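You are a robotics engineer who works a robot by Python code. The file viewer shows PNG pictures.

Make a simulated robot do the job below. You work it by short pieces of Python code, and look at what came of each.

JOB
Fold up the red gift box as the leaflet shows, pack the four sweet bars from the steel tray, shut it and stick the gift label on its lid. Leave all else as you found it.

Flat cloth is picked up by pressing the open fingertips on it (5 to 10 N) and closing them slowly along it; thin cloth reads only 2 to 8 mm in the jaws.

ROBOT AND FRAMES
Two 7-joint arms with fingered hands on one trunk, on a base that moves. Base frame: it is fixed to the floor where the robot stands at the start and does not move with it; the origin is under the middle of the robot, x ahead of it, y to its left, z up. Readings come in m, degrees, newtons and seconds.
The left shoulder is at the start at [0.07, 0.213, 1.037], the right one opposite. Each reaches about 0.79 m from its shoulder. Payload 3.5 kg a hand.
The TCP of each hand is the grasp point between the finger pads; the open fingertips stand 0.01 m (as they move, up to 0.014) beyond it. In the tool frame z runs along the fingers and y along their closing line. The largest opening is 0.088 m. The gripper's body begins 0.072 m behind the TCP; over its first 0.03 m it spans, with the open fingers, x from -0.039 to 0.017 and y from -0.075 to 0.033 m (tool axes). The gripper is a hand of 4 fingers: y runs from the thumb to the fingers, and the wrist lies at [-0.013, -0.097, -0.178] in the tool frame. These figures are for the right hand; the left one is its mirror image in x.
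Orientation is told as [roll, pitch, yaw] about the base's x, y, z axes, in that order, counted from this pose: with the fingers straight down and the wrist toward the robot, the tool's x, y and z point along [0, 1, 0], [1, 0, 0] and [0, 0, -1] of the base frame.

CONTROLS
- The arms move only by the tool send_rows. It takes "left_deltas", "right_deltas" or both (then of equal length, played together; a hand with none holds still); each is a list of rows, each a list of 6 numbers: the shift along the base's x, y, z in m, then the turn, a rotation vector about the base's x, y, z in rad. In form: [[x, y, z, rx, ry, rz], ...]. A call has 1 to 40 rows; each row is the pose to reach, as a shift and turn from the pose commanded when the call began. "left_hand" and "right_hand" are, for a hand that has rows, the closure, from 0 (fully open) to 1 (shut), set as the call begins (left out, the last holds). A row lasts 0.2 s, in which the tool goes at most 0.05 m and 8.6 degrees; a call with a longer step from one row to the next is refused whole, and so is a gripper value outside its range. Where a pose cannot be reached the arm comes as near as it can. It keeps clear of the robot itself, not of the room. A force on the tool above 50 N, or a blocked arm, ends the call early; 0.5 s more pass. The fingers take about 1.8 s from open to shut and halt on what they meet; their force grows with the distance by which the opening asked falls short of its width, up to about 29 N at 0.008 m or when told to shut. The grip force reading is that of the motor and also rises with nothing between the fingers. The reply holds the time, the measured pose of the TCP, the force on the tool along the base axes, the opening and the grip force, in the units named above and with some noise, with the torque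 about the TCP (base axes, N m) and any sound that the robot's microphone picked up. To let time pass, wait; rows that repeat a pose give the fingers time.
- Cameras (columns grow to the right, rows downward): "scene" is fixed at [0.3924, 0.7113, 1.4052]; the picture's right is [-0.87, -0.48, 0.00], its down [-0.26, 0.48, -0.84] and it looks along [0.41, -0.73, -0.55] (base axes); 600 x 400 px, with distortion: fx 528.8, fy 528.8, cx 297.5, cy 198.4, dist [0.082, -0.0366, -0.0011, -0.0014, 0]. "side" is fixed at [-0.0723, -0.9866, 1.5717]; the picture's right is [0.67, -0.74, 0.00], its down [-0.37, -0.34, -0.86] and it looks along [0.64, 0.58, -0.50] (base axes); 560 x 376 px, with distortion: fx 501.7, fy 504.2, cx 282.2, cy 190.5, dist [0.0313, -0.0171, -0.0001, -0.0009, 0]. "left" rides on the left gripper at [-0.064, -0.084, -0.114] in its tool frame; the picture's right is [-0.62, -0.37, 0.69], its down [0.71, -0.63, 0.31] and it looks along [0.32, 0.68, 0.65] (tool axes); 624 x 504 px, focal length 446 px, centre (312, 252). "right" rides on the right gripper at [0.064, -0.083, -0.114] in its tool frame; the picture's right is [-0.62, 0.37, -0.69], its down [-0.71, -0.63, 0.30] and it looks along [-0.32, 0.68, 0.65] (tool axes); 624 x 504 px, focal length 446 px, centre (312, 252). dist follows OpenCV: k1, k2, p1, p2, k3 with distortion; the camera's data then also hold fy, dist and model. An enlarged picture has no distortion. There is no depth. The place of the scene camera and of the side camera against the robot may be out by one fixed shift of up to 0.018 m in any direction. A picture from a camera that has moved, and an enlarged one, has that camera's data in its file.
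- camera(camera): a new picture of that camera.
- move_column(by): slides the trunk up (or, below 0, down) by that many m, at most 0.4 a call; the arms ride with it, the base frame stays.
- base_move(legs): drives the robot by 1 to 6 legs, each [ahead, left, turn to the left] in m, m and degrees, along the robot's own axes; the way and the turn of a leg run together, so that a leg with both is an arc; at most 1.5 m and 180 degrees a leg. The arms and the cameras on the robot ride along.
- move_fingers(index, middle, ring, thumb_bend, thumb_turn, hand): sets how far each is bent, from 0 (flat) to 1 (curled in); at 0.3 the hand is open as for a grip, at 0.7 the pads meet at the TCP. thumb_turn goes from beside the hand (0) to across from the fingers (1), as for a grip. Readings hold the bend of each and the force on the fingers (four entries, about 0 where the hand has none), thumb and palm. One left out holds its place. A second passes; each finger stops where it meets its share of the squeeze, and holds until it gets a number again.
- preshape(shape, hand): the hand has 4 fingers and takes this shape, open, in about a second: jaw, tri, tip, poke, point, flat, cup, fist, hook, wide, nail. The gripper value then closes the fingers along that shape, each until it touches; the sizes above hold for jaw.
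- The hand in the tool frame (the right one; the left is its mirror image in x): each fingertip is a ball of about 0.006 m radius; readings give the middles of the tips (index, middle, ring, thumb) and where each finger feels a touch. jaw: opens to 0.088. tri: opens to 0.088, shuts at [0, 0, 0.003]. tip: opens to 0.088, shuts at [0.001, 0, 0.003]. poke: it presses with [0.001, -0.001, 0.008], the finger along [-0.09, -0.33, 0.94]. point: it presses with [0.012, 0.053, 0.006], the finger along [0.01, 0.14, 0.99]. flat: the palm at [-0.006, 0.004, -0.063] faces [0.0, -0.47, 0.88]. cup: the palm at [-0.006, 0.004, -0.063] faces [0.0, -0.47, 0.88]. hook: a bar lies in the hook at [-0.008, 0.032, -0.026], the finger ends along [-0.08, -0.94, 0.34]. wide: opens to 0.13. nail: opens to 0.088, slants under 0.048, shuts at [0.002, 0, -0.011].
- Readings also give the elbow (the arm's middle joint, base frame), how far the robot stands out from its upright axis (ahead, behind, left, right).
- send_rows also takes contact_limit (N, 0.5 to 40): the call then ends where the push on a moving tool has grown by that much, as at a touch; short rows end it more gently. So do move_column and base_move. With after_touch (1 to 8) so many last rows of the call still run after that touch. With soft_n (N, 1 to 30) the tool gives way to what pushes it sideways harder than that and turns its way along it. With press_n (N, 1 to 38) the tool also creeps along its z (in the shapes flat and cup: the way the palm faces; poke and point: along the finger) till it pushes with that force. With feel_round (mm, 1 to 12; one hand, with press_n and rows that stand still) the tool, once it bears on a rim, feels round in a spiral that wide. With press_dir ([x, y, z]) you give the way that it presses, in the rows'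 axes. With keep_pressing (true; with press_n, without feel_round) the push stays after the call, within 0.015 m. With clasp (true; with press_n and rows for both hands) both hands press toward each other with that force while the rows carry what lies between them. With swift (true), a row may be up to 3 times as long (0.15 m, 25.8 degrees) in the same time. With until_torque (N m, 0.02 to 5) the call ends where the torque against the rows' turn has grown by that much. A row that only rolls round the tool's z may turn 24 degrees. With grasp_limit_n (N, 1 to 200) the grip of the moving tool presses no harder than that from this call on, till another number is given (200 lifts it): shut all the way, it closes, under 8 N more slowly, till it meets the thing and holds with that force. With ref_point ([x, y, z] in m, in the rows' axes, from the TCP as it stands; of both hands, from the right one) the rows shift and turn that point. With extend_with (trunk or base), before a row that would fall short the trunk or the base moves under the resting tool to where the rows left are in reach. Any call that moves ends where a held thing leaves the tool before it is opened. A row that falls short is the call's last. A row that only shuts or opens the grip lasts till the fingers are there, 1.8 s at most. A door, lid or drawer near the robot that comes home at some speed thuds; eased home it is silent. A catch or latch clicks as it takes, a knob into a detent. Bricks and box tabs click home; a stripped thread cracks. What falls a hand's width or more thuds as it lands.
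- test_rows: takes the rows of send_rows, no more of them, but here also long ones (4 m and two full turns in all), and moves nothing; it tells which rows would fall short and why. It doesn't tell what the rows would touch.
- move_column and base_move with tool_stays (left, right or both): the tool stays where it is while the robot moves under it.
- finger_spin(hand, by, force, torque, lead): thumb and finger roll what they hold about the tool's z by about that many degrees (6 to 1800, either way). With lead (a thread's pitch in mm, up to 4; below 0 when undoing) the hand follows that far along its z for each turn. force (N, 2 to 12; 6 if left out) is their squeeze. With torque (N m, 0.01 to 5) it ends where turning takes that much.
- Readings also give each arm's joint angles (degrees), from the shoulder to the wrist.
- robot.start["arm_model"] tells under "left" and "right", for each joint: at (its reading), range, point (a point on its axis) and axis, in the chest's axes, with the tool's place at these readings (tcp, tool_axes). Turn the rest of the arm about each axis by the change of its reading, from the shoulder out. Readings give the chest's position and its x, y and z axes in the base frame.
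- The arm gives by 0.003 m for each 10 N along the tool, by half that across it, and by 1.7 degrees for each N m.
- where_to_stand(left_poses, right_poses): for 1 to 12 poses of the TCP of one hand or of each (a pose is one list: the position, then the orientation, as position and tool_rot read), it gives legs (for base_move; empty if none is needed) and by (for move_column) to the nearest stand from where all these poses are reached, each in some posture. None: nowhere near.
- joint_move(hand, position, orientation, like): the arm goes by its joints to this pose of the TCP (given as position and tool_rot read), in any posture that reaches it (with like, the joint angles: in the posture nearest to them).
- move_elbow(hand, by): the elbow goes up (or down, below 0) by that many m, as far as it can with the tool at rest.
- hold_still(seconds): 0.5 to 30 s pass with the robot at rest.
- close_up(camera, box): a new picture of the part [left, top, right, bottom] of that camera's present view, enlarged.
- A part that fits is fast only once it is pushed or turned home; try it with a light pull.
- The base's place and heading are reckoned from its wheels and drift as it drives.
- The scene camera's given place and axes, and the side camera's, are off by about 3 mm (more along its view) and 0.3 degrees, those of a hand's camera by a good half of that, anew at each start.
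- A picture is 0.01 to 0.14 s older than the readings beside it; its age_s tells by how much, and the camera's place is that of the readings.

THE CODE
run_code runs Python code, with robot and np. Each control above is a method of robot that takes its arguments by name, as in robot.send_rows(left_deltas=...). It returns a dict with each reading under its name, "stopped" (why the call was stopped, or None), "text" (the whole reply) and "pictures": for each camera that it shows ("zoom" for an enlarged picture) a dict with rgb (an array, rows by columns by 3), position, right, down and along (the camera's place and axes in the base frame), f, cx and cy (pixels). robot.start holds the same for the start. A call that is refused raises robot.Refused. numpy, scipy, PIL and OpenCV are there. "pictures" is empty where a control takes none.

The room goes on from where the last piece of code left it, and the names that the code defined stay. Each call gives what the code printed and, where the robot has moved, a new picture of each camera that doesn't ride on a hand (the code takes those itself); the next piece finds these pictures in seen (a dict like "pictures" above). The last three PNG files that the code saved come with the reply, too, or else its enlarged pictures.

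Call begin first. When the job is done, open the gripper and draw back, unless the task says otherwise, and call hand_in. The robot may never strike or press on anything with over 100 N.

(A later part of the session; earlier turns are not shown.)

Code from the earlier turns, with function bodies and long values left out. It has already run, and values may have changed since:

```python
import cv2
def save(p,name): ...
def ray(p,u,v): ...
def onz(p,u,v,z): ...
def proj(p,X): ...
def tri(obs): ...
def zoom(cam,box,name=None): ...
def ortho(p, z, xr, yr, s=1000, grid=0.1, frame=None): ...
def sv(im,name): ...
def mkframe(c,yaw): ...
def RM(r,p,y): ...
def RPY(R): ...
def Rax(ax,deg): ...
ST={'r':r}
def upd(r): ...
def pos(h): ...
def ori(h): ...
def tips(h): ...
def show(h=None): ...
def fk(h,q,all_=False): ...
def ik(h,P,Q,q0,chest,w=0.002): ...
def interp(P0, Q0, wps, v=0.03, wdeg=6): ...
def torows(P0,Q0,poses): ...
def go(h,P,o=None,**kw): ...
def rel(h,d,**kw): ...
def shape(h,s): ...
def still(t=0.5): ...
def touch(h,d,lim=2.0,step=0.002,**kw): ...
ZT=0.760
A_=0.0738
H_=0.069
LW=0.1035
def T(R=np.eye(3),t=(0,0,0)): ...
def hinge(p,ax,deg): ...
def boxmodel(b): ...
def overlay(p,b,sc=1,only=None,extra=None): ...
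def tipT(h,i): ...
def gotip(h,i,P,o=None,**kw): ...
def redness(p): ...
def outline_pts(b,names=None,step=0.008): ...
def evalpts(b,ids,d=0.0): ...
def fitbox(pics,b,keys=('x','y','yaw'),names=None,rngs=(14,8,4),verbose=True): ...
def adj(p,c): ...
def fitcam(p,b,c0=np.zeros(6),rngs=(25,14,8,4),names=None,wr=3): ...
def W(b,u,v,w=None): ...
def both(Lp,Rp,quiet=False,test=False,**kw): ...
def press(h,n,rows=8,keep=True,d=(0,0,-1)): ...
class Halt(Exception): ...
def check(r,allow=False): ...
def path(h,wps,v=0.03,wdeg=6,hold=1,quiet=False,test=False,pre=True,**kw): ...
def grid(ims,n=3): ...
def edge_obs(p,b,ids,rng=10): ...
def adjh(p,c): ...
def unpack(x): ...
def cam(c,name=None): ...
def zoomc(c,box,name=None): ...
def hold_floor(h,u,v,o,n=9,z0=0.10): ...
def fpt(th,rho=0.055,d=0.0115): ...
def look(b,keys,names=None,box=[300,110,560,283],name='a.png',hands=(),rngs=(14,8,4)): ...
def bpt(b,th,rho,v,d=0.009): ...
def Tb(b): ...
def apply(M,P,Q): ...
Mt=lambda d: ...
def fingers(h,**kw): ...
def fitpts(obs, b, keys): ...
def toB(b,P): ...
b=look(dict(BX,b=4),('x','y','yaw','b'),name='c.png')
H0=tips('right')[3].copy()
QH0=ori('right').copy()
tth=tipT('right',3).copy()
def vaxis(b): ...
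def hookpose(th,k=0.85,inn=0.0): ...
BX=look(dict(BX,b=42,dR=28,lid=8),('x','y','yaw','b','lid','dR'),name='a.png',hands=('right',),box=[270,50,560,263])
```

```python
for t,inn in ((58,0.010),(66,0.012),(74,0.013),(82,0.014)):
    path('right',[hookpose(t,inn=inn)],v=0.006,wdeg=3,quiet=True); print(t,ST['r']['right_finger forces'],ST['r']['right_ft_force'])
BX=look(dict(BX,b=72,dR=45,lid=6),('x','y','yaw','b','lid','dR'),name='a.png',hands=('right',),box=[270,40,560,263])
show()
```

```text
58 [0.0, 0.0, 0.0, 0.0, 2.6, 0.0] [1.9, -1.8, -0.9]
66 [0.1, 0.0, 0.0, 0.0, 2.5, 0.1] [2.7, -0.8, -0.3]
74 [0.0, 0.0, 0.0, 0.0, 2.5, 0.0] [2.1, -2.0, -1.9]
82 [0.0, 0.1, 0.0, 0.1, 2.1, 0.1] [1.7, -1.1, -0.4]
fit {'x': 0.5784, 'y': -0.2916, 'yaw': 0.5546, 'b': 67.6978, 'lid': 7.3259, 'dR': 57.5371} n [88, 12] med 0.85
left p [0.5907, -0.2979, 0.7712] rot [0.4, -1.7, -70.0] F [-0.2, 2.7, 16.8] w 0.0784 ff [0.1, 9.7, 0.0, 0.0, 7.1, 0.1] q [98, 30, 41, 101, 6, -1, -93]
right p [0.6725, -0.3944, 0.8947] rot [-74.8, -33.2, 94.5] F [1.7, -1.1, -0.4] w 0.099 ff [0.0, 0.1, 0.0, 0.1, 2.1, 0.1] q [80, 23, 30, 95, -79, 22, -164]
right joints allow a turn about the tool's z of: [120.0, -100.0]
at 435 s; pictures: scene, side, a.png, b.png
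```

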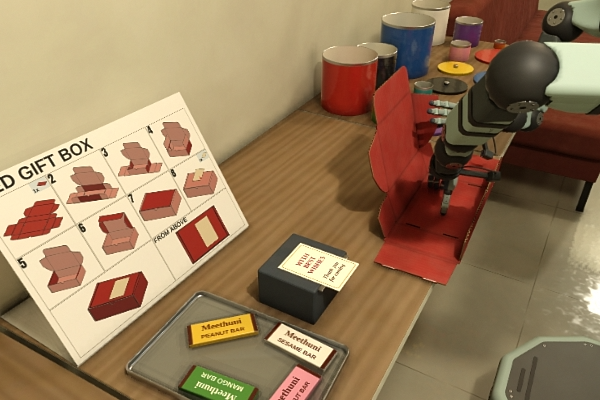

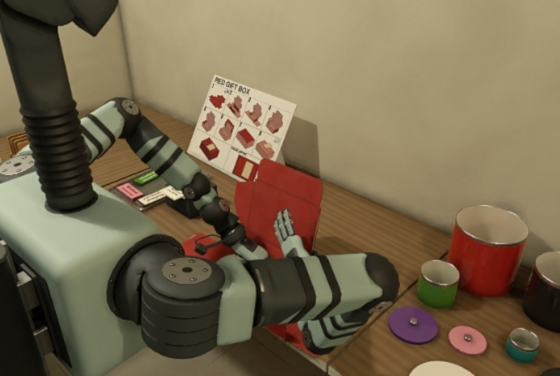

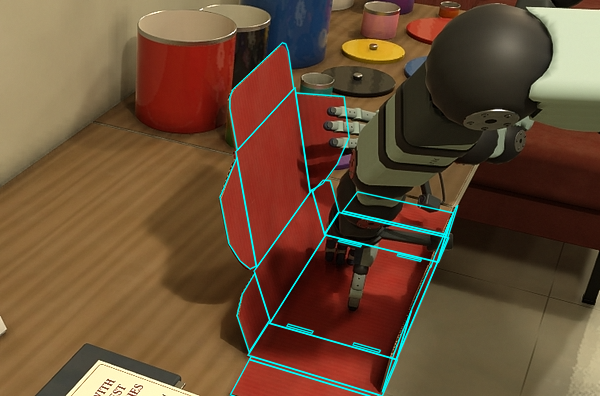

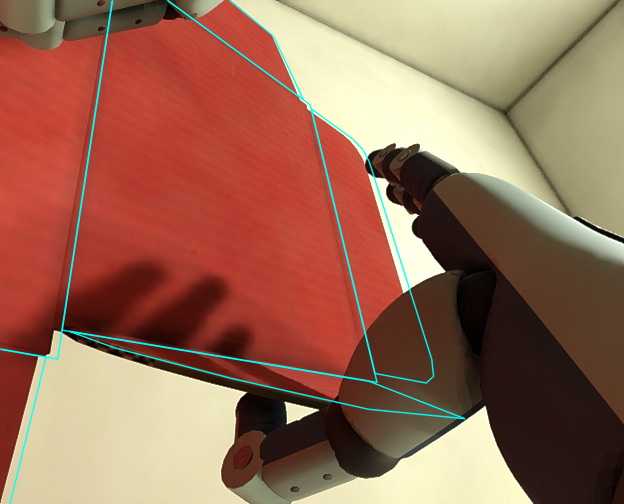

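```python
for t,inn in ((70,0.012),(60,0.009),(52,0.006),(46,0.003),(40,0.0)):
    path('right',[hookpose(t,inn=inn)],v=0.008,wdeg=4,quiet=True); print(t,ST['r']['right_finger forces'])
    if max(ST['r']['right_finger forces'])<0.25: break
path('right',[hookpose(t,inn=-0.04)],v=0.008,quiet=True)
BX=look(dict(BX,b=42,dR=35,lid=0),('x','y','yaw','b','lid','dR'),name='a.png',hands=('right',),box=[270,40,560,263])
show()
```

```text
70 [0.0, 0.0, 0.1, 0.0, 1.4, 0.0]
60 [0.0, 0.0, 0.1, 0.0, 1.0, 0.1]
52 [0.1, 0.0, 0.0, 0.0, 0.6, 0.0]
46 [0.1, 0.1, 0.0, 0.0, 0.0, 0.0]
fit {'x': 0.5787, 'y': -0.2915, 'yaw': 0.6053, 'b': 40.7747, 'lid': -0.2902, 'dR': 38.1649} n [85, 23] med 0.54
left p [0.5904, -0.298, 0.7711] rot [0.4, -1.8, -70.2] F [0.0, 1.3, 17.0] w 0.0778 ff [0.1, 9.8, 0.0, 0.1, 7.1, 0.0] q [99, 30, 41, 101, 6, -1, -93]
right p [0.7457, -0.4444, 0.8596] rot [-38.8, -30.4, 75.7] F [0.9, 0.1, 0.0] w 0.0978 ff [0.1, 0.1, 0.0, 0.0, 0.1, 0.0] q [94, 29, 32, 87, -40, 12, -115]
right joints allow a turn about the tool's z of: [220.0, -130.0]
at 445 s; pictures: scene, side, a.png, b.png
```

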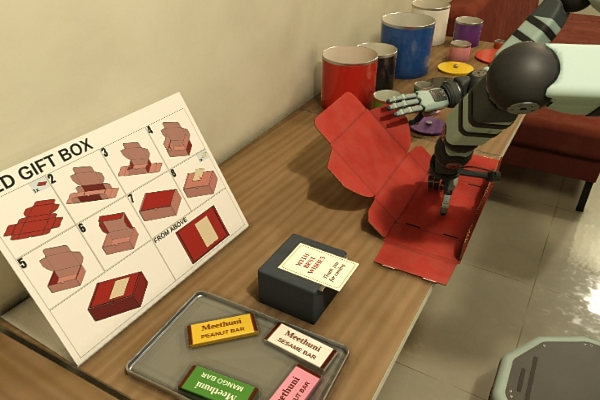

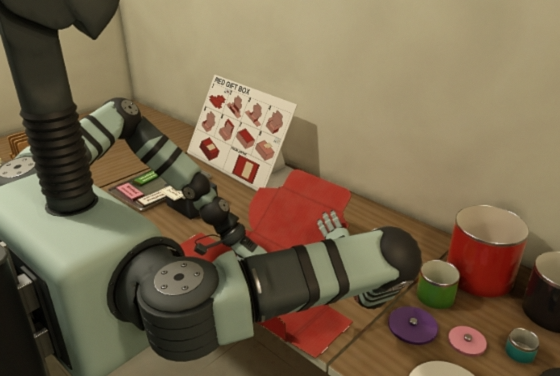

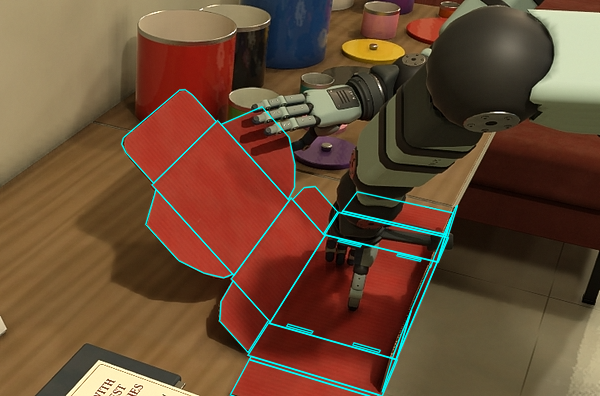

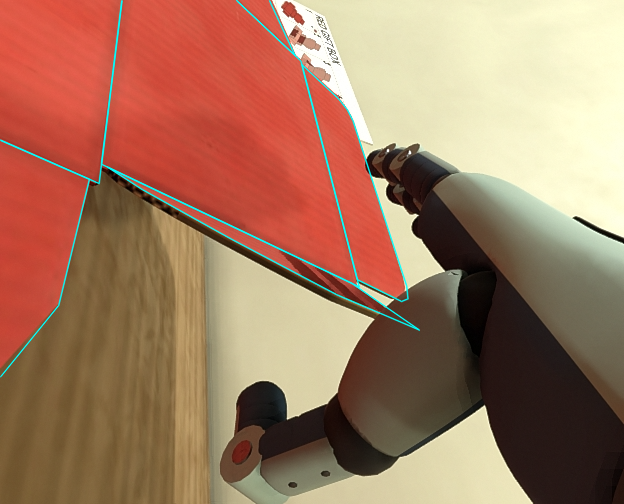

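```python
from scipy.optimize import brentq
def chain(base,tip,Ls,cpl,side):
    # planar chain from base to tip; bulges toward 'side' (unit-ish vector)
    base=np.array(base,float);tip=np.array(tip,float); d=tip-base; D=np.linalg.norm(d); e=d/D
    n=np.array(side,float); n=n-(n@e)*e; n/=np.linalg.norm(n)
    def pts(a):
        ang=np.cumsum([0]+[a*c for c in cpl]); return np.vstack([[0,0],np.cumsum(np.c_[np.cos(ang),-np.sin(ang)]*np.array(Ls)[:,None],0)])
    a=0 if D>=sum(Ls) else (2.2 if np.linalg.norm(pts(2.2)[-1])>D else brentq(lambda a:np.linalg.norm(pts(a)[-1])-D,0,2.2))
    p=pts(a); ph=np.arctan2(p[-1,1],p[-1,0]); c,s=np.cos(-ph),np.sin(-ph); p=p@np.array([[c,s],[-s,c]]); p*=D/p[-1,0]
    return base+p[:,:1]*e+p[:,1:]*n
def handcaps(h,ft=None):
    ft=np.array(ST['r'][h+'_fingertips'] if ft is None else ft,float).copy(); m=np.array([-1,1,1.]) if h=='left' else np.ones(3); ft=ft*m
    C=[]
    for nm,mc,Ls,t in zip(('index','middle','ring'),((0.008,0.024,-0.052),(-0.009,0.027,-0.053),(-0.025,0.023,-0.053)),((.033,.018,.014),(.037,.02,.015),(.034,.019,.015)),ft[:3]):
        d=t-np.array(mc); p=chain(mc,t,Ls,(1,0.7),(0,d[2],-d[1]))
        C+=[(nm,p[0],p[1],.0075),(nm,p[1],p[2],.0072),(nm+'tip',p[2],p[3],.0062)]
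        C.append(('palm',np.array(mc)+[0,-0.004,-0.004],np.array([mc[0]*.6-.004,-0.04,-0.10]),.012))
    tb=np.array([0.003,-0.028,-0.078]); t=ft[3]; d=t-tb
    side=(0,-d[2],d[1]) if t[0]<0.02 else (1,-.5,0)
    p=chain(tb,t,(.036,.026,.021),(0.6,1),side)
    C+=[('thenar',p[0],p[1],.012),('thumb',p[1],p[2],.009),('thumbtip',p[2],p[3],.007)]
    w=np.array([-0.013,-0.097,-0.178]);ax=np.array([0,.6,.8])
    for a in np.arange(0,360,45):
        r1=np.cos(np.radians(a))*np.array([1,0,0])+np.sin(np.radians(a))*np.array([0,.8,-.6])
        C.append(('flange',w+ax*.062+r1*.028,w+ax*.03+r1*.028,.011))
    C+=[('wrist',w,w-ax*.05,.04),('cam',np.array([.066,-.088,-.120]),np.array([.068,-.094,-.126]),.016),('cam',np.array([.066,-.09,-.122]),w+ax*.04,.006)]
    return [(n,a*m,b*m,r) for n,a,b,r in C]
def handpts(h,P,Q,ft=None):
    N=[];X=[];Rr=[]
    for n,a,b,r in handcaps(h,ft):
        k=max(2,int(np.linalg.norm(b-a)/0.004)+1)
        for t in np.linspace(0,1,k): N.append(n);X.append(a+(b-a)*t);Rr.append(r)
    return np.array(N),np.array(X)@Q.T+P,np.array(Rr)
def paneldist(X,P,M):
    Mi=np.linalg.inv(M); L=X@Mi[:3,:3].T+Mi[:3,3]; poly=(P@Mi[:3,:3].T+Mi[:3,3])[:,:2]
    q=L[:,:2]; dm=np.full(len(q),9.); ins=np.zeros(len(q),bool)
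    for i in range(len(poly)):
        a,b=poly[i],poly[(i+1)%len(poly)]; t=np.clip(((q-a)@(b-a))/((b-a)@(b-a)),0,1)
        dm=np.minimum(dm,np.linalg.norm(q-a-t[:,None]*(b-a),axis=1))
        ins^=((a[1]>q[:,1])!=(b[1]>q[:,1]))&(q[:,0]<(b[0]-a[0])*(q[:,1]-a[1])/(b[1]-a[1]+1e-12)+a[0])
    dm[ins]=0; return np.hypot(dm,L[:,2]+0.0014)
def clear(h,P,Q,b,ft=None,lim=0.008,other=None):
    N,X,Rr=handpts(h,P,Q,ft); out=[]
    for n,(Pp,M) in boxmodel(b).items():
        if n.startswith('slot'): continue
        d=paneldist(X,Pp,M)-Rr-0.0014
        for part in set(N[d<lim]): out.append((float(d[N==part].min()),part,n))
    d=np.where(X[:,0]+Rr>0.527,X[:,2]-Rr-ZT,1)
    for part in set(N[d<lim]): out.append((float(d[N==part].min()),part,'table'))
    if other is not None:
        N2,X2,R2=other; D=np.linalg.norm(X[:,None]-X2[None],axis=2)-Rr[:,None]-R2[None]; i,j=np.unravel_index(D.argmin(),D.shape)
        if D.min()<0.02: out.append((float(D.min()),N[i],'other:'+N2[j]))
    return ' '.join('%s-%s:%d'%(p,n,round(d*1000)) for d,p,n in sorted(out))
def drawhand(im,p,h,P=None,Q=None,ft=None):
    N,X,Rr=handpts(h,pos(h) if P is None else P,ori(h) if Q is None else Q,ft)
    uv=proj(p,X); dep=(X-p['position'])@p['along']
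    for k in range(0,len(X),2):
        if dep[k]>0.03: cv2.circle(im,(int(uv[k,0]),int(uv[k,1])),int(Rr[k]*p['f']/dep[k]),(255,255,0),1)
    return im
go('right',(0.70,-0.56,0.90),(0,0,70),quiet=True); shape('right','jaw'); upd(robot.send_rows(right_deltas=[[0]*6]*2,right_hand=0))
fingers('right',index=0,middle=0,ring=0); still(2); print(ST['r']['right_fingertips'])
z=zoomc('scene',[370,40,500,126]); sv(np.hstack([z['rgb'],drawhand(z['rgb'].copy(),z,'right')]),'a.png')
z=zoomc('side',[290,190,440,290]); sv(np.hstack([z['rgb'],drawhand(z['rgb'].copy(),z,'right')]),'b.png')
z=zoomc('scene',[380,120,530,220]); sv(np.hstack([z['rgb'],drawhand(z['rgb'].copy(),z,'left')]),'c.png')
```

```text
[[0.0091, 0.0807, -0.0207], [-0.0092, 0.0894, -0.0157], [-0.0267, 0.0827, -0.02], [-0.0001, -0.0513, 0.0013]]
at 455 s; pictures: scene, side, a.png, b.png, c.png
```

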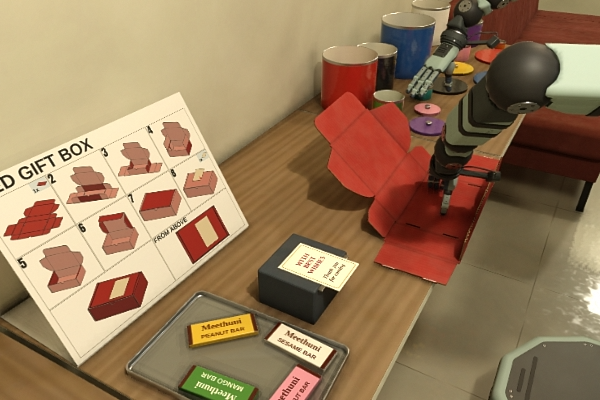

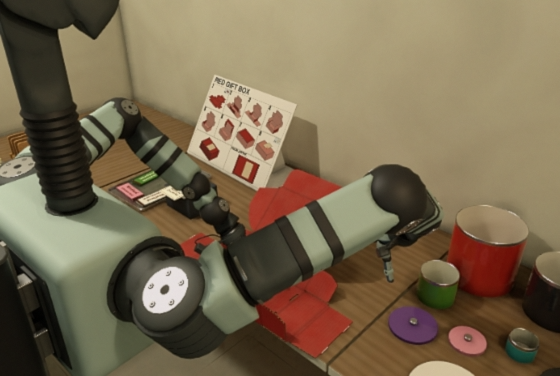

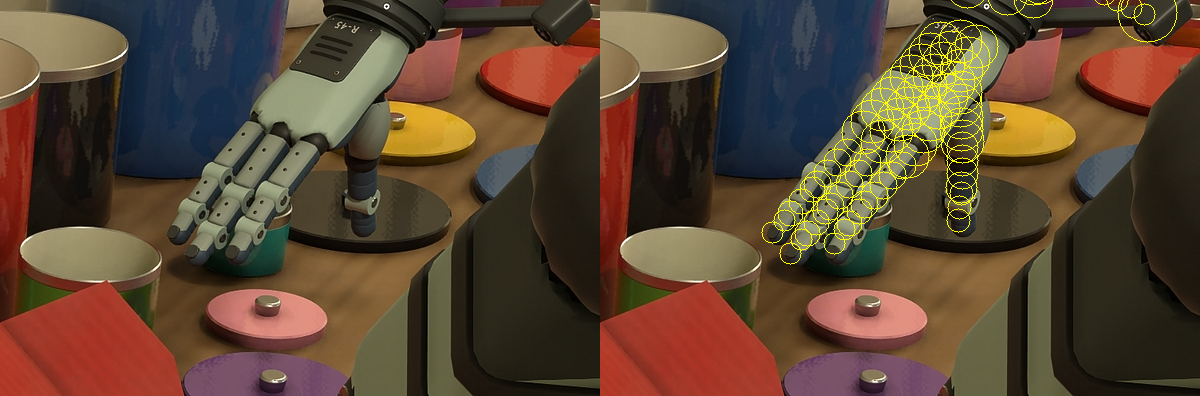

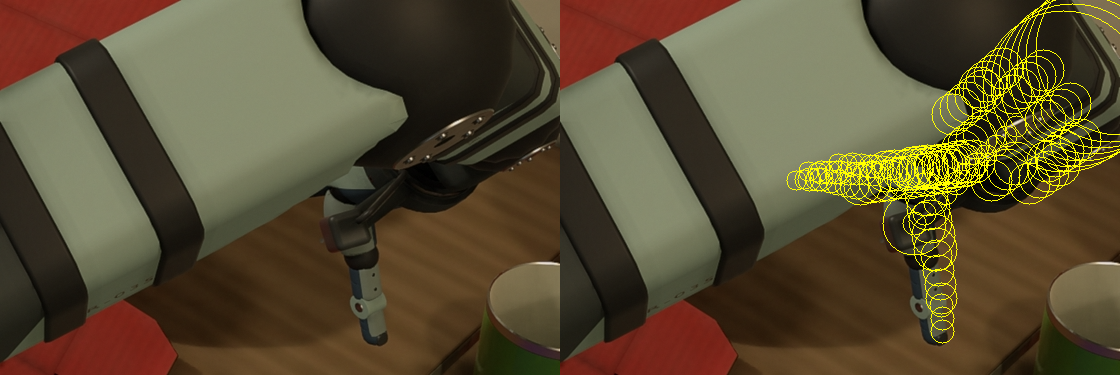

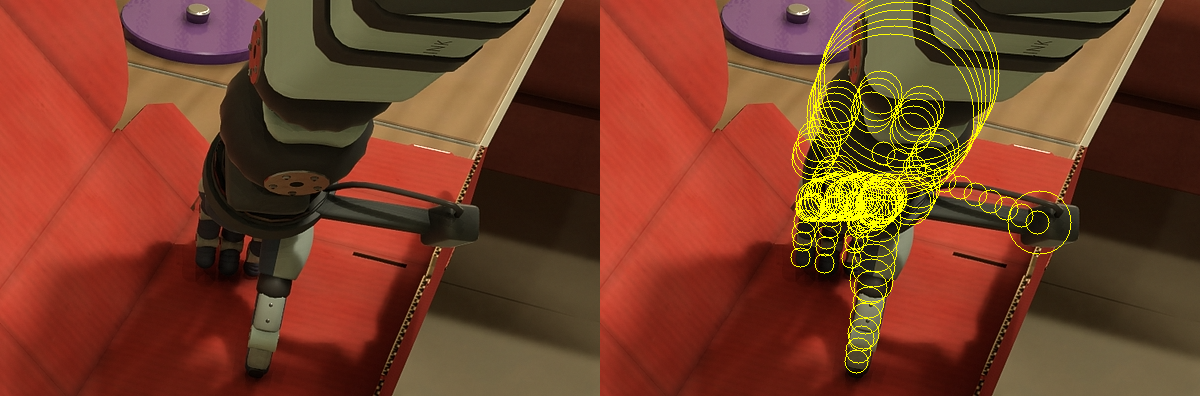

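```python
_hc=handcaps
def handcaps(h,ft=None):
    C=[c for c in _hc(h,ft) if c[0] not in('flange','wrist')]; m=np.array([-1,1,1.]) if h=='left' else np.ones(3)
    w=np.array([-0.013,-0.097,-0.178]);ax=np.array([0,.6,.8])
    for a in np.arange(0,360,45):
        r1=np.cos(np.radians(a))*np.array([1,0,0])+np.sin(np.radians(a))*np.array([0,.8,-.6])
        C.append(('flange',(w+ax*.072+r1*.022)*m,(w+ax*.035+r1*.022)*m,.011))
    C.append(('wrist',w*m,(w-ax*.05)*m,.038)); return C
def lean(b,Q,deg): return Rax(-vaxis(b),deg)@Q   # top of the hand toward the robot
b125=dict(BX,b=127,lid=4,dR=38)
for u,ln,yaw in [(-0.02,20,-70),(-0.02,25,-70),(-0.015,25,-75),(-0.02,15,-60),(-0.01,30,-80)]:
    Q=lean(BX,RM(0,0,yaw),ln); print(u,ln,yaw,clear('left',W(BX,u,0.0,0.012),Q,b125,lim=0.012))
ti=tipT('right',0); Qr=RM(0,-3,86)
for th in (41,50,70,90,110,127):
    P=bpt(BX,th,0.088,-0.078,0.012)-Qr@ti; print(th,clear('right',P,Qr,dict(BX,b=th,lid=3)))
```

```text
-0.02 20 -70 wrist-t:-15 flange-t:-4 thumbtip-floor:-4 flange-lid:-4 thumbtip-table:-1 wrist-lid:-1 indextip-floor:5 wrist-dL:6 indextip-table:8 middletip-floor:9 palm-lid:9 thenar-f:10 flange-dL:10 middletip-table:12
-0.02 25 -70 thumbtip-floor:-5 thumbtip-table:-2 wrist-t:1 thenar-f:3 indextip-floor:6 palm-f:7 indextip-table:9 flange-t:9 flange-lid:9 thumb-floor:11 middletip-floor:11
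-0.015 25 -75 wrist-t:-11 thumbtip-floor:-4 flange-lid:-1 thumbtip-table:-1 flange-t:-1 wrist-lid:0 indextip-floor:4 wrist-dL:6 indextip-table:7 middletip-floor:10 palm-lid:10 thenar-f:10 flange-dL:12
-0.02 15 -60 wrist-t:-15 flange-t:-6 flange-lid:-5 thumbtip-floor:-4 thumbtip-table:-2 wrist-lid:1 palm-lid:5 indextip-floor:6 ring-lid:7 wrist-dL:9 middletip-floor:9 indextip-table:9 ring-b:9 thenar-f:10 flange-dL:11 middletip-table:12
-0.01 30 -80 wrist-t:-7 thumbtip-floor:-3 thumbtip-table:0 flange-lid:1 wrist-lid:1 indextip-floor:3 flange-t:3 indextip-table:6 wrist-dL:6 middletip-floor:9 palm-f:11 thenar-f:11 palm-lid:12
41 index-dR:-8 index-lid:-7 palm-dR:-1 indextip-lid:-1 middle-dR:4 middle-lid:4
50 index-dR:-7 index-lid:-7 indextip-lid:0 palm-dR:1 middle-lid:7 middle-dR:7
70 index-lid:-3 index-dR:-3 indextip-lid:1
90 index-lid:2 index-dR:2 indextip-lid:4
110 indextip-lid:3 index-lid:5 index-dR:7
127 indextip-lid:3 index-lid:7
at 455 s; pictures: none, as the robot has not moved
```

```python
def level(h,Qf,dz=-0.001):
    ft=np.array([[-0.005,0.049,0.002],[0,-0.0495,0.001]])*([1,1,1] if h=='left' else [-1,1,1])
    p=brentq(lambda p:(Qf(p)@ft[0])[2]-(Qf(p)@ft[1])[2]-dz,-40,40); return Qf(p)
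Ql=level('left',lambda p:lean(BX,RM(0,p,-70),24)); print(RPY(Ql))
print(clear('left',W(BX,-0.018,-0.01,0.012),Ql,b125,lim=0.012))
rel('left',(0,0,0.015),quiet=True)
go('left',W(BX,-0.018,-0.01,0.022),Ql,quiet=True,v=0.01,wdeg=3)
touch('left',(0,0,-0.016),2.5,step=0.001); press('left',18)
Qr=RM(0,-3,86)
wp=[(W(BX,0.17,-0.21,0.12)-Qr@ti,Qr),(W(BX,0.175,-0.195,0.048)-Qr@ti,Qr),(W(BX,0.175,-0.08,0.048)-Qr@ti,Qr)]
for P,Q in interp(pos('right'),ori('right'),wp,0.02,8): print(np.round(P,3),clear('right',P,Q,BX))
path('right',wp+[(bpt(BX,th,0.088,-0.078,0.012)-Qr@ti,Qr) for th in (41,70,100,127)],test=True)
```

```text
[ 22.5645  -1.0713 -68.7647]
wrist-t:-16 flange-t:-4 flange-lid:-3 indextip-floor:0 thumbtip-floor:1 indextip-table:3 thumbtip-table:3 middletip-floor:5 wrist-lid:7 middletip-table:8 thenar-f:9 palm-lid:9 index-floor:12
left p [0.5613, -0.3023, 0.7693] rot [22.8, -1.7, -68.5] F [-2.6, 2.2, 17.8] w 0.0852 ff [9.5, 0.0, 0.0, 0.1, 9.4, 0.0] q [97, 29, 36, 119, -2, 38, -106]
left joints allow a turn about the tool's z of: [120.0, -100.0]
[ 0.715 -0.566  0.889] 
[ 0.728 -0.571  0.877] 
[ 0.741 -0.575  0.866] 
[ 0.754 -0.58   0.855] 
[ 0.756 -0.576  0.837] 
[ 0.757 -0.572  0.819] 
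[ 0.758 -0.568  0.801] 
[ 0.759 -0.565  0.783] 
[ 0.759 -0.545  0.783] 
[ 0.759 -0.526  0.783] 
[ 0.759 -0.507  0.783] 
[ 0.758 -0.488  0.783] 
[ 0.758 -0.469  0.783] 
[ 0.758 -0.45   0.783] 
right hand would fall short: row 6, 7, 8, 9 (row 6: the arm is stretched; short by 0.025 m and 0.0 degrees; another posture of the arm reaches the last pose; with extend_with the robot looks for a place from which the rows are in reach)
at 466 s; pictures: scene, side
```

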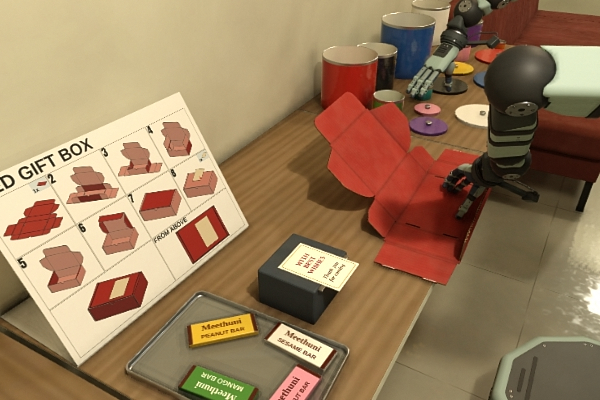

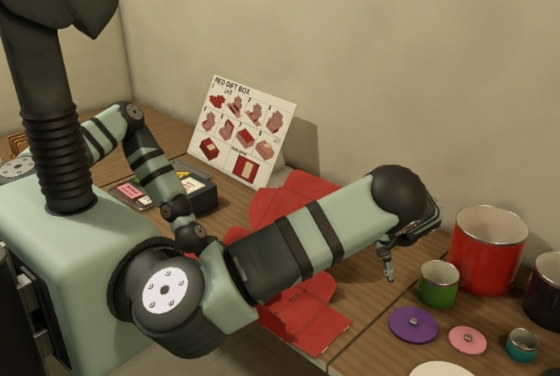

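```python
def rp(P,yaw): Q=RM(0,-3,yaw); return (np.array(P)-Q@ti,Q)
wp=[rp(W(BX,0.165,-0.205,0.12),70),rp(W(BX,0.165,-0.18,0.065),70),rp(W(BX,0.17,-0.14,0.048),70),rp(W(BX,0.17,-0.08,0.048),72)]
for P,Q in interp(pos('right'),ori('right'),wp,0.02,8): print(np.round(P,3),clear('right',P,Q,BX))
arc=lambda th: rp(bpt(BX,th,0.088,-0.076,0.012),np.interp(th,[41,75],[75,86]))
for th in (41,50,60,75,90,110,127): print(th,clear('right',*arc(th),dict(BX,b=th,lid=3)))
path('right',wp+[arc(th) for th in (41,55,70,100,127)],test=True)
```

```text
[ 0.71  -0.566  0.885] 
[ 0.719 -0.569  0.87 ] 
[ 0.727 -0.573  0.855] 
[ 0.727 -0.566  0.841] 
[ 0.727 -0.56   0.828] 
[ 0.727 -0.554  0.814] 
[ 0.727 -0.548  0.8  ] 
[ 0.728 -0.534  0.794] 
[ 0.73  -0.521  0.789] 
[ 0.731 -0.508  0.783] 
[ 0.732 -0.488  0.783] 
[ 0.733 -0.468  0.783] 
[ 0.734 -0.448  0.783] index-dR:1 index-lid:1 palm-dR:1
41 palm-dR:-10 index-dR:-9 index-lid:-8 indextip-lid:-3 middle-dR:1 middle-lid:1
50 index-dR:-9 index-lid:-8 palm-dR:-6 indextip-lid:-2 middle-dR:4 middle-lid:4
60 index-lid:-8 index-dR:-7 palm-dR:-1 indextip-lid:0
75 index-lid:-2 index-dR:-2 indextip-lid:2
90 index-lid:2 index-dR:2 indextip-lid:4
110 indextip-lid:3 index-lid:5 index-dR:7
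127 indextip-lid:3 index-lid:7
every row is in reach
at 466 s; pictures: scene, side
```

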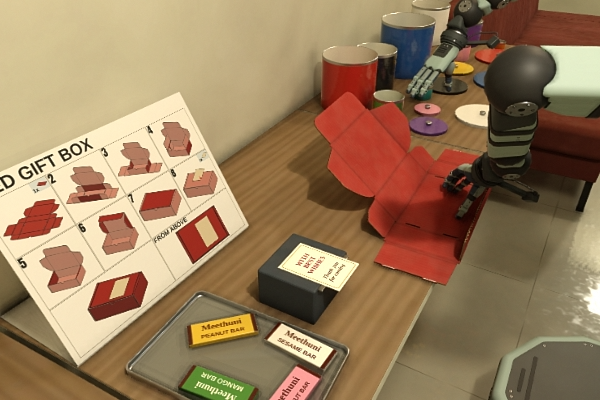

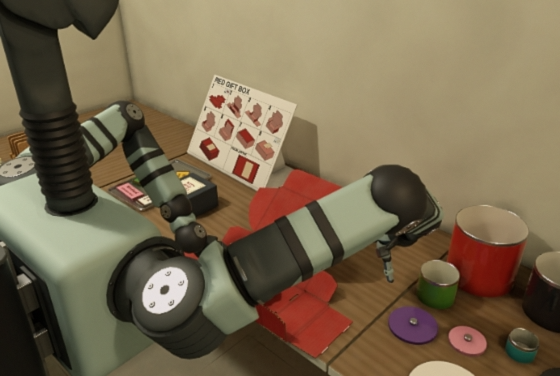

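```python
path('right',wp,v=0.015)
for th in (41,55,70,85,100):
    path('right',[arc(th)],v=0.006,wdeg=3,quiet=True); print(th,ST['r']['right_finger forces'],ST['r']['right_ft_force'],ST['r']['left_finger forces'])
BX=look(dict(BX,b=97,lid=4),('x','y','yaw','b','lid'),name='a.png',hands=('right','left'),box=[290,40,580,263])
```

```text
right p [0.7319, -0.4472, 0.7831] rot [0.3, -3.0, 71.9] F [1.3, -0.8, -0.4] w 0.1185 ff [1.3, 0.1, 0.0, 0.0, 0.0, 0.0] q [93, 13, 31, 56, -10, -32, -79]
right joints allow a turn about the tool's z of: [120.0, -20.0]
41 [1.8, 0.0, 0.0, 0.0, 0.0, 0.1] [1.8, -1.0, -0.7] [7.6, 0.0, 0.1, 0.1, 11.3, 0.0]
55 [2.2, 0.0, 0.0, 0.0, 0.0, 0.0] [1.4, -2.0, -0.7] [7.7, 0.0, 0.0, 0.1, 11.3, 0.0]
70 [1.8, 0.0, 0.0, 0.1, 0.1, 0.1] [2.3, -1.5, 0.7] [7.0, 0.0, 0.1, 0.1, 11.1, 0.0]
85 [1.7, 0.0, 0.0, 0.0, 0.0, 0.0] [2.0, 0.5, 0.7] [6.7, 0.1, 0.0, 0.0, 10.1, 0.1]
100 [1.6, 0.1, 0.0, 0.0, 0.1, 0.0] [1.4, -0.5, -0.6] [10.0, 0.1, 0.0, 0.0, 8.7, 0.1]
fit {'x': 0.5762, 'y': -0.2916, 'yaw': 0.5315, 'b': 94.2326, 'lid': 4.068} n [113, 29, 39] med 0.53
at 477 s; pictures: scene, side, a.png, b.png
```

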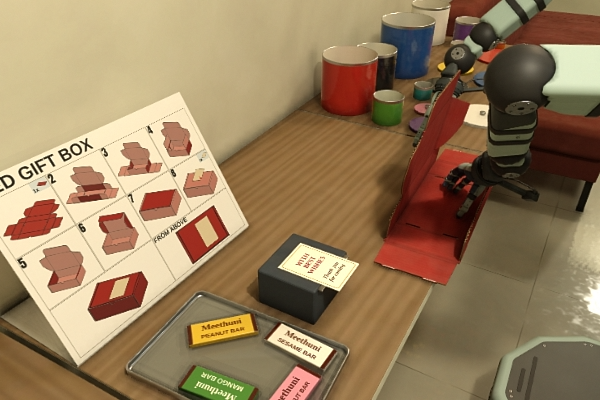

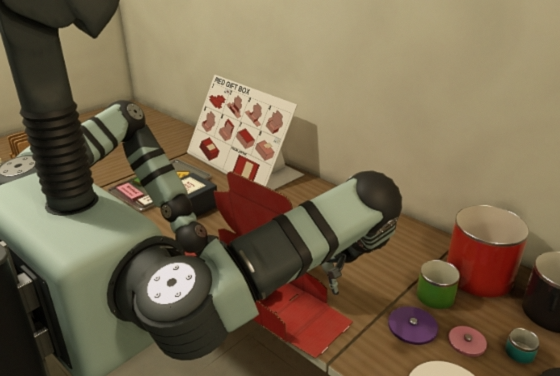

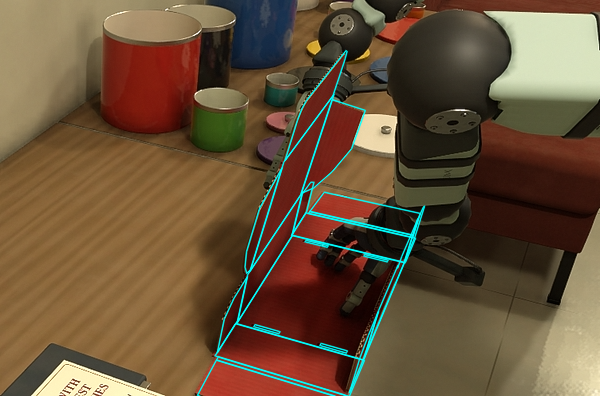

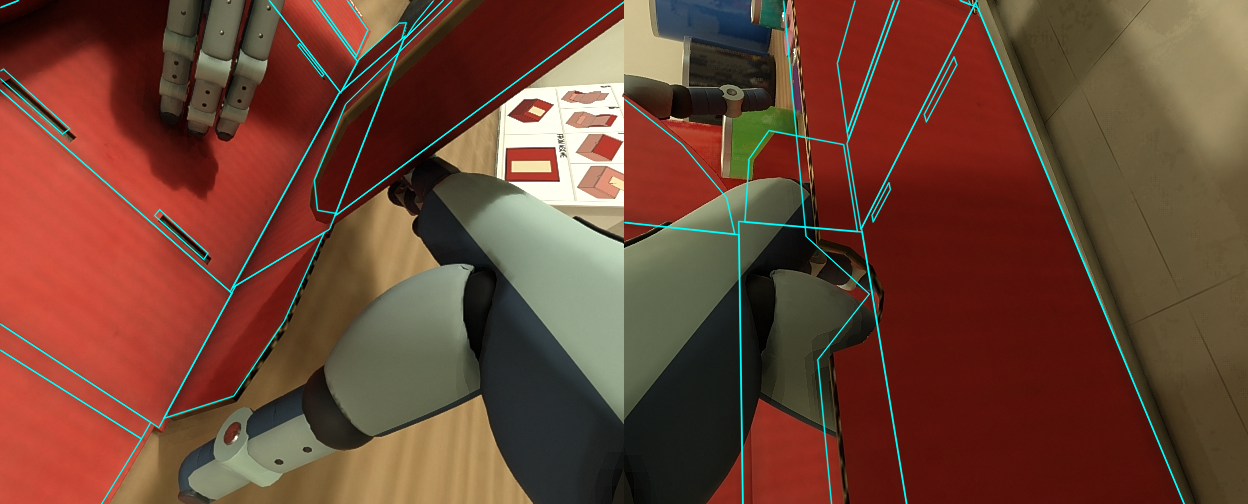

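```python
for th in (110,118,124,130):
    path('right',[arc(th)],v=0.005,wdeg=3,quiet=True); print(th,ST['r']['right_finger forces'],ST['r']['right_ft_force'],ST['r']['left_finger forces'],ST['r']['left_ft_force'])
    if max(ST['r']['right_finger forces'])>6: break
b=look(dict(BX,b=th-7,lid=3),('b','lid'),name='c.png',box=[290,40,580,263])
path('right',[arc(t) for t in (115,100,88)]+[rp(bpt(BX,75,0.088,-0.076,0.012),86)],v=0.008,quiet=True); print(ST['r']['right_finger forces'])
BX=look(dict(BX,b=88,lid=0),('x','y','yaw','b','lid'),name='a.png',hands=('right','left'),box=[290,40,580,263])
```

```text
110 [1.6, 0.0, 0.0, 0.0, 0.1, 0.0] [0.5, 0.2, 2.0] [10.0, 0.1, 0.0, 0.0, 8.3, 0.1] [0.2, -1.2, 17.7]
118 [2.9, 0.0, 0.0, 0.1, 0.0, 0.1] [3.4, 1.5, 2.4] [9.7, 0.0, 0.1, 0.0, 9.0, 0.1] [-1.1, -0.7, 17.3]
124 [4.6, 0.1, 0.0, 0.1, 0.0, 0.0] [4.2, 0.8, 0.5] [10.7, 0.1, 0.0, 0.0, 8.7, 0.1] [-1.9, -0.1, 18.7]
130 [7.3, 0.1, 0.0, 0.0, 0.1, 0.1] [7.8, -3.8, 0.9] [10.4, 0.0, 0.0, 0.0, 7.1, 0.0] [-0.6, -0.7, 17.7]
fit {'b': 115.5758, 'lid': 7.9509} n [128] med 2.19
[0.1, 0.0, 0.0, 0.0, 0.0, 0.1]
fit {'x': 0.5748, 'y': -0.2901, 'yaw': 0.3717, 'b': 91.1325, 'lid': -6.2179} n [71, 11, 43] med 0.85
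at 489 s; pictures: scene, side, c.png, a.png, b.png
```

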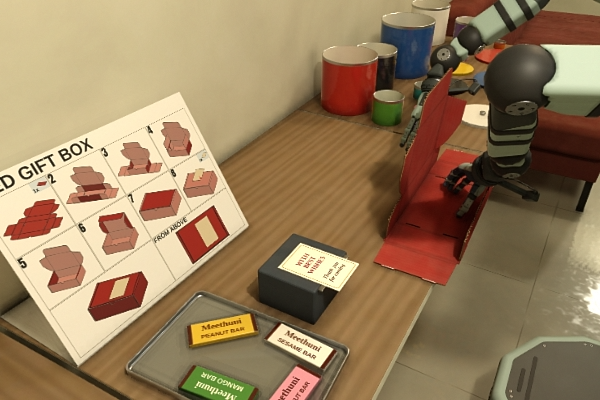

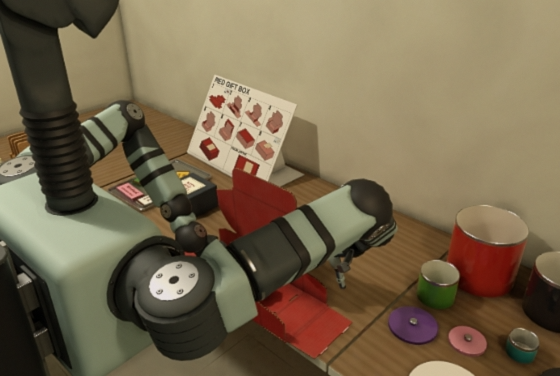

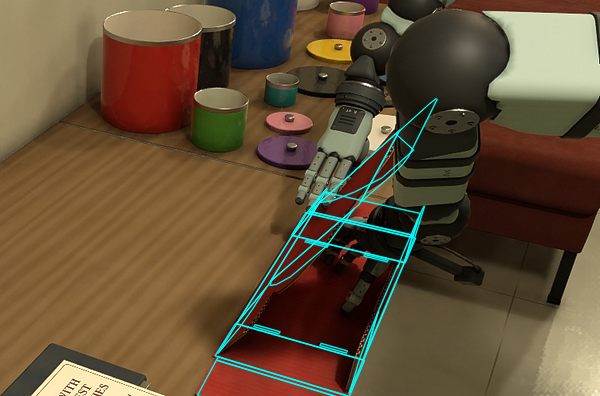

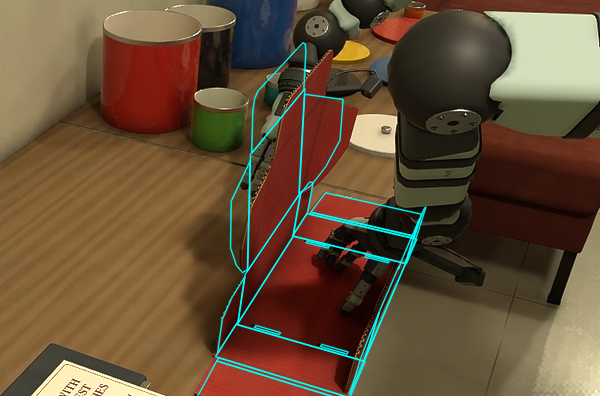

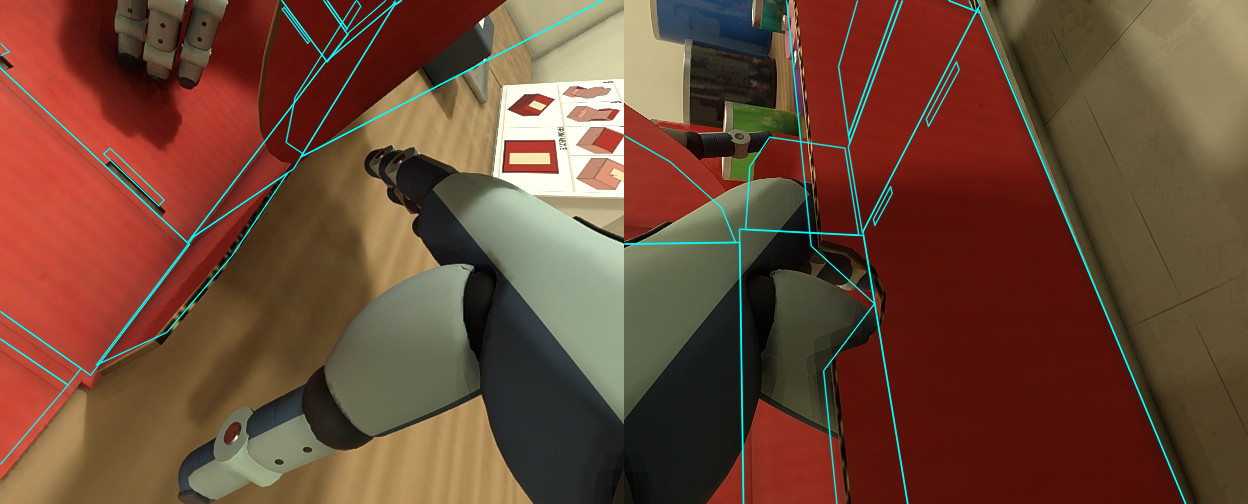

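```python
rel('right',(0.0,-0.07,0.01),quiet=True)
go('right',(0.62,-0.56,0.90),(0,0,55),quiet=True)
BX=look(dict(BX,b=90,lid=4,x=0.576,y=-0.292),('x','y','yaw','b','lid','dR','t'),name='a.png',hands=('right',),box=[290,40,580,263],rngs=(10,6,4))
z=zoomc('side',[190,150,400,360]); sv(overlay(z,BX),'c.png')
```

```text
fit {'x': 0.5779, 'y': -0.2928, 'yaw': 0.4153, 'b': 93.9235, 'lid': 0.3567, 'dR': 36.5435, 't': 1.053} n [125, 59] med 0.9
at 495 s; pictures: scene, side, a.png, b.png, c.png
```

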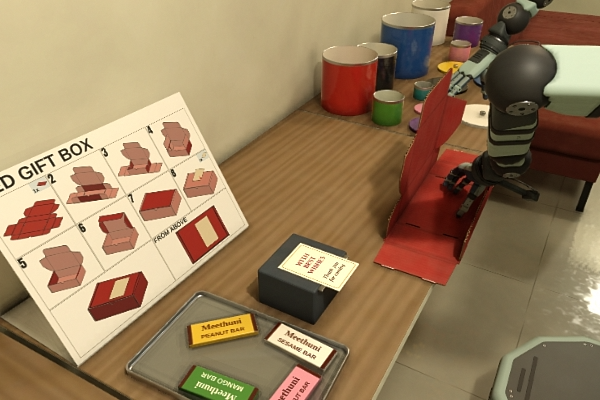

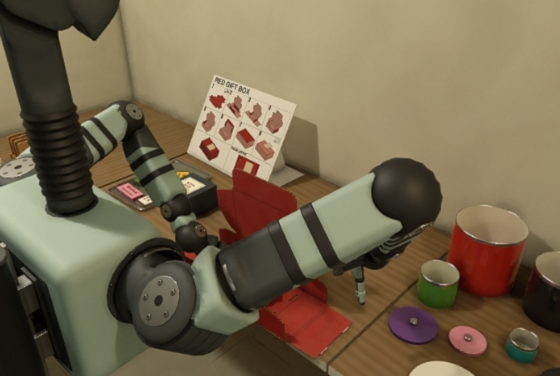

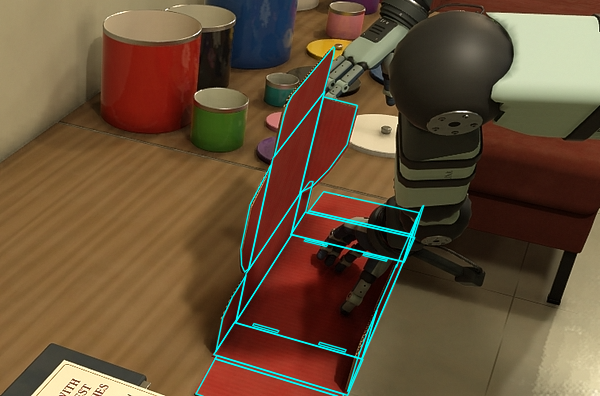

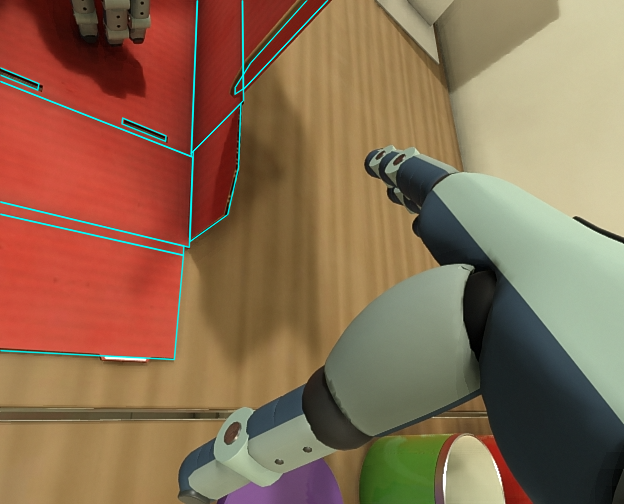

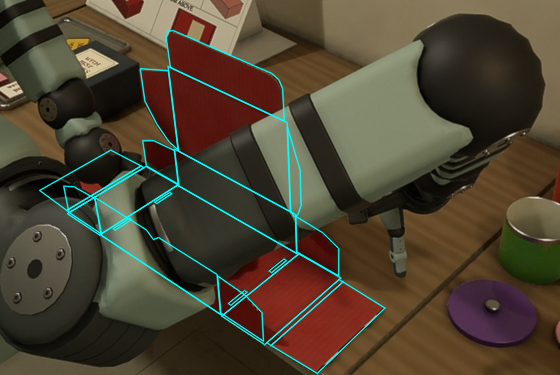

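```python
fingers('right',middle=1,ring=1,thumb_bend=1,thumb_turn=1); still(3); print(ST['r']['right_fingertips'],ST['r']['right_bend'])
ti=tipT('right',0)
def onpanel(b,n,uv,off):
    M=boxmodel(b)[n][1]; return (M@np.array([uv[0],uv[1],off,1]))[:3]
def oth(h): return handpts(h,pos(h),ori(h))
u1=A_+H_
Qr=RM(0,0,15)
for bb in [dict(BX),dict(BX,b=82,dR=25,lid=-3),dict(BX,b=72,dR=18,lid=-6)]:
    P=onpanel(bb,'dR',(u1+0.068,-LW-0.05),0.007); print(toB(BX,P),clear('right',P-Qr@ti,Qr,bb,other=oth('left')))
P=onpanel(BX,'dR',(u1+0.068,-LW-0.045),0.02)
path('right',[(W(BX,-0.04,-0.2,0.15)-Qr@ti,Qr),(P-Qr@ti,Qr)],test=True)
```

```text
[[0.0099, 0.0813, -0.0205], [-0.0077, -0.0082, -0.0458], [-0.0214, -0.0111, -0.0503], [0.0102, 0.0312, -0.0289]] [0.0, 0.98, 0.98, 1.0, 0.93]
[ 0.0287 -0.1395  0.1368] indextip-dR:1 index-dR:7
[ 0.0694 -0.1459  0.1431] indextip-dR:1
[ 0.1026 -0.1489  0.1395] indextip-dR:1
right hand would fall short: row 6, 7, 8, 9 (row 6: joint 4 at its end (1 is at the shoulder); short by 0.021 m and 5.0 degrees; another posture of the arm reaches the last pose; with extend_with the robot looks for a place from which the rows are in reach)
at 501 s; pictures: scene, side
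```

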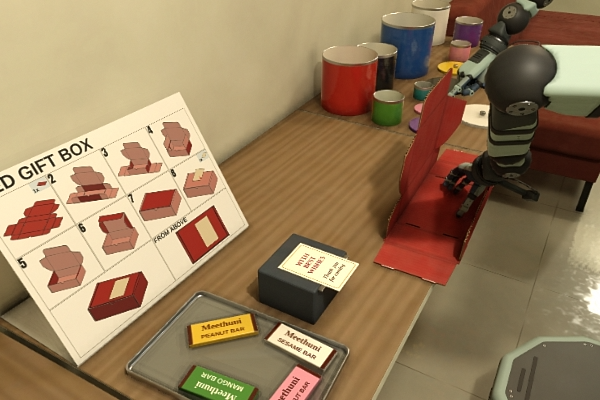

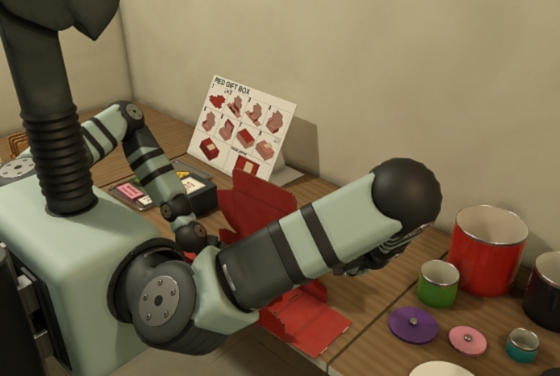

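```python
states=[dict(BX),dict(BX,b=82,dR=25,lid=-3),dict(BX,b=72,dR=18,lid=-6)]
for pt,yaw in [(0,40),(20,30),(25,15),(30,35),(15,45)]:
    Qr=RM(0,pt,yaw); print(pt,yaw)
    Ps=[onpanel(BX,'dR',(u1+0.068,-LW-0.045),0.02)]+[onpanel(bb,'dR',(u1+0.068,-LW-0.05),0.007) for bb in states]
    print([clear('right',P-Qr@ti,Qr,bb,other=oth('left')) for P,bb in zip(Ps,[BX]+states)])
    path('right',[(W(BX,-0.005,-0.19,0.14)-Qr@ti,Qr)]+[(P-Qr@ti,Qr) for P in Ps],test=True)
```

```text
0 40
['', 'indextip-dR:1 index-dR:2', 'indextip-dR:1 index-dR:6', 'indextip-dR:1']
every row is in reach
20 30
['', 'indextip-dR:1 index-dR:3', 'indextip-dR:1 index-dR:7', 'indextip-dR:1']
every row is in reach
25 15
['', 'indextip-dR:1 index-dR:4', 'indextip-dR:1 index-dR:8', 'indextip-dR:1']
every row is in reach
30 35
['', 'indextip-dR:1 index-dR:1', 'indextip-dR:1 index-dR:5', 'indextip-dR:1']
every row is in reach
15 45
['', 'index-dR:0 indextip-dR:1', 'indextip-dR:1 index-dR:5', 'indextip-dR:1 index-dR:7']
every row is in reach
at 504 s; pictures: scene, side
```

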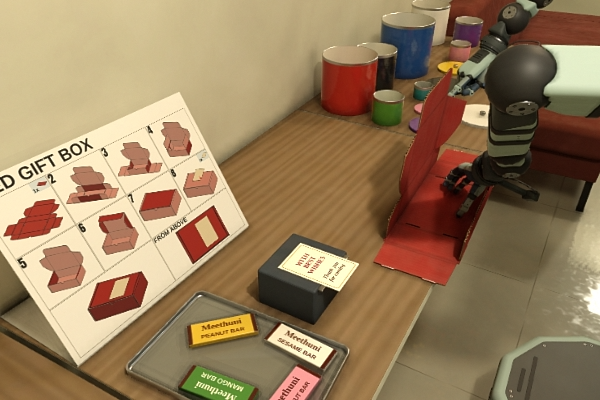

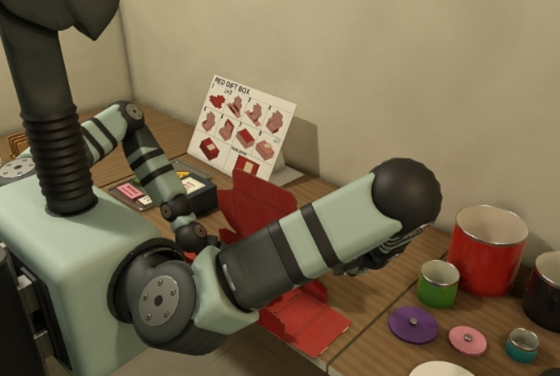

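```python
Qr=RM(0,20,25)
Ps=[onpanel(BX,'dR',(u1+0.068,-LW-0.045),0.02)]+[onpanel(bb,'dR',(u1+0.068,-LW-0.05),0.007) for bb in states]
path('right',[(W(BX,-0.005,-0.19,0.14)-Qr@ti,Qr),(Ps[0]-Qr@ti,Qr)],v=0.02,quiet=True)
for P in Ps[1:]:
    path('right',[(P-Qr@ti,Qr)],v=0.006,quiet=True); print(ST['r']['right_finger forces'],ST['r']['right_ft_force'])
bq=look(states[-1],('b','lid','dR'),name='c.png',box=[290,40,580,263],rngs=(14,10,6,4))
path('right',[(P-Qr@ti,Qr) for P in Ps[::-1][1:]],v=0.008,quiet=True)
BX=look(dict(BX,b=90,dR=30),('b','lid','dR'),name='a.png',box=[290,40,580,263],hands=('right',),rngs=(14,10,6,4))
```

```text
[0.1, 0.0, 0.0, 0.0, 0.0, 0.0] [0.1, -0.2, -0.2]
[0.0, 0.0, 0.0, 0.0, 0.0, 0.0] [-0.5, 0.2, -0.9]
[0.5, 0.1, 0.0, 0.1, 0.1, 0.0] [-0.4, 2.3, -0.1]
fit {'b': 66.0069, 'lid': -0.8996, 'dR': 29.4257} n [123] med 0.49
fit {'b': 76.9904, 'lid': 24.2043, 'dR': 1.3025} n [77, 79] med 1.43
at 517 s; pictures: scene, side, c.png, a.png, b.png
```

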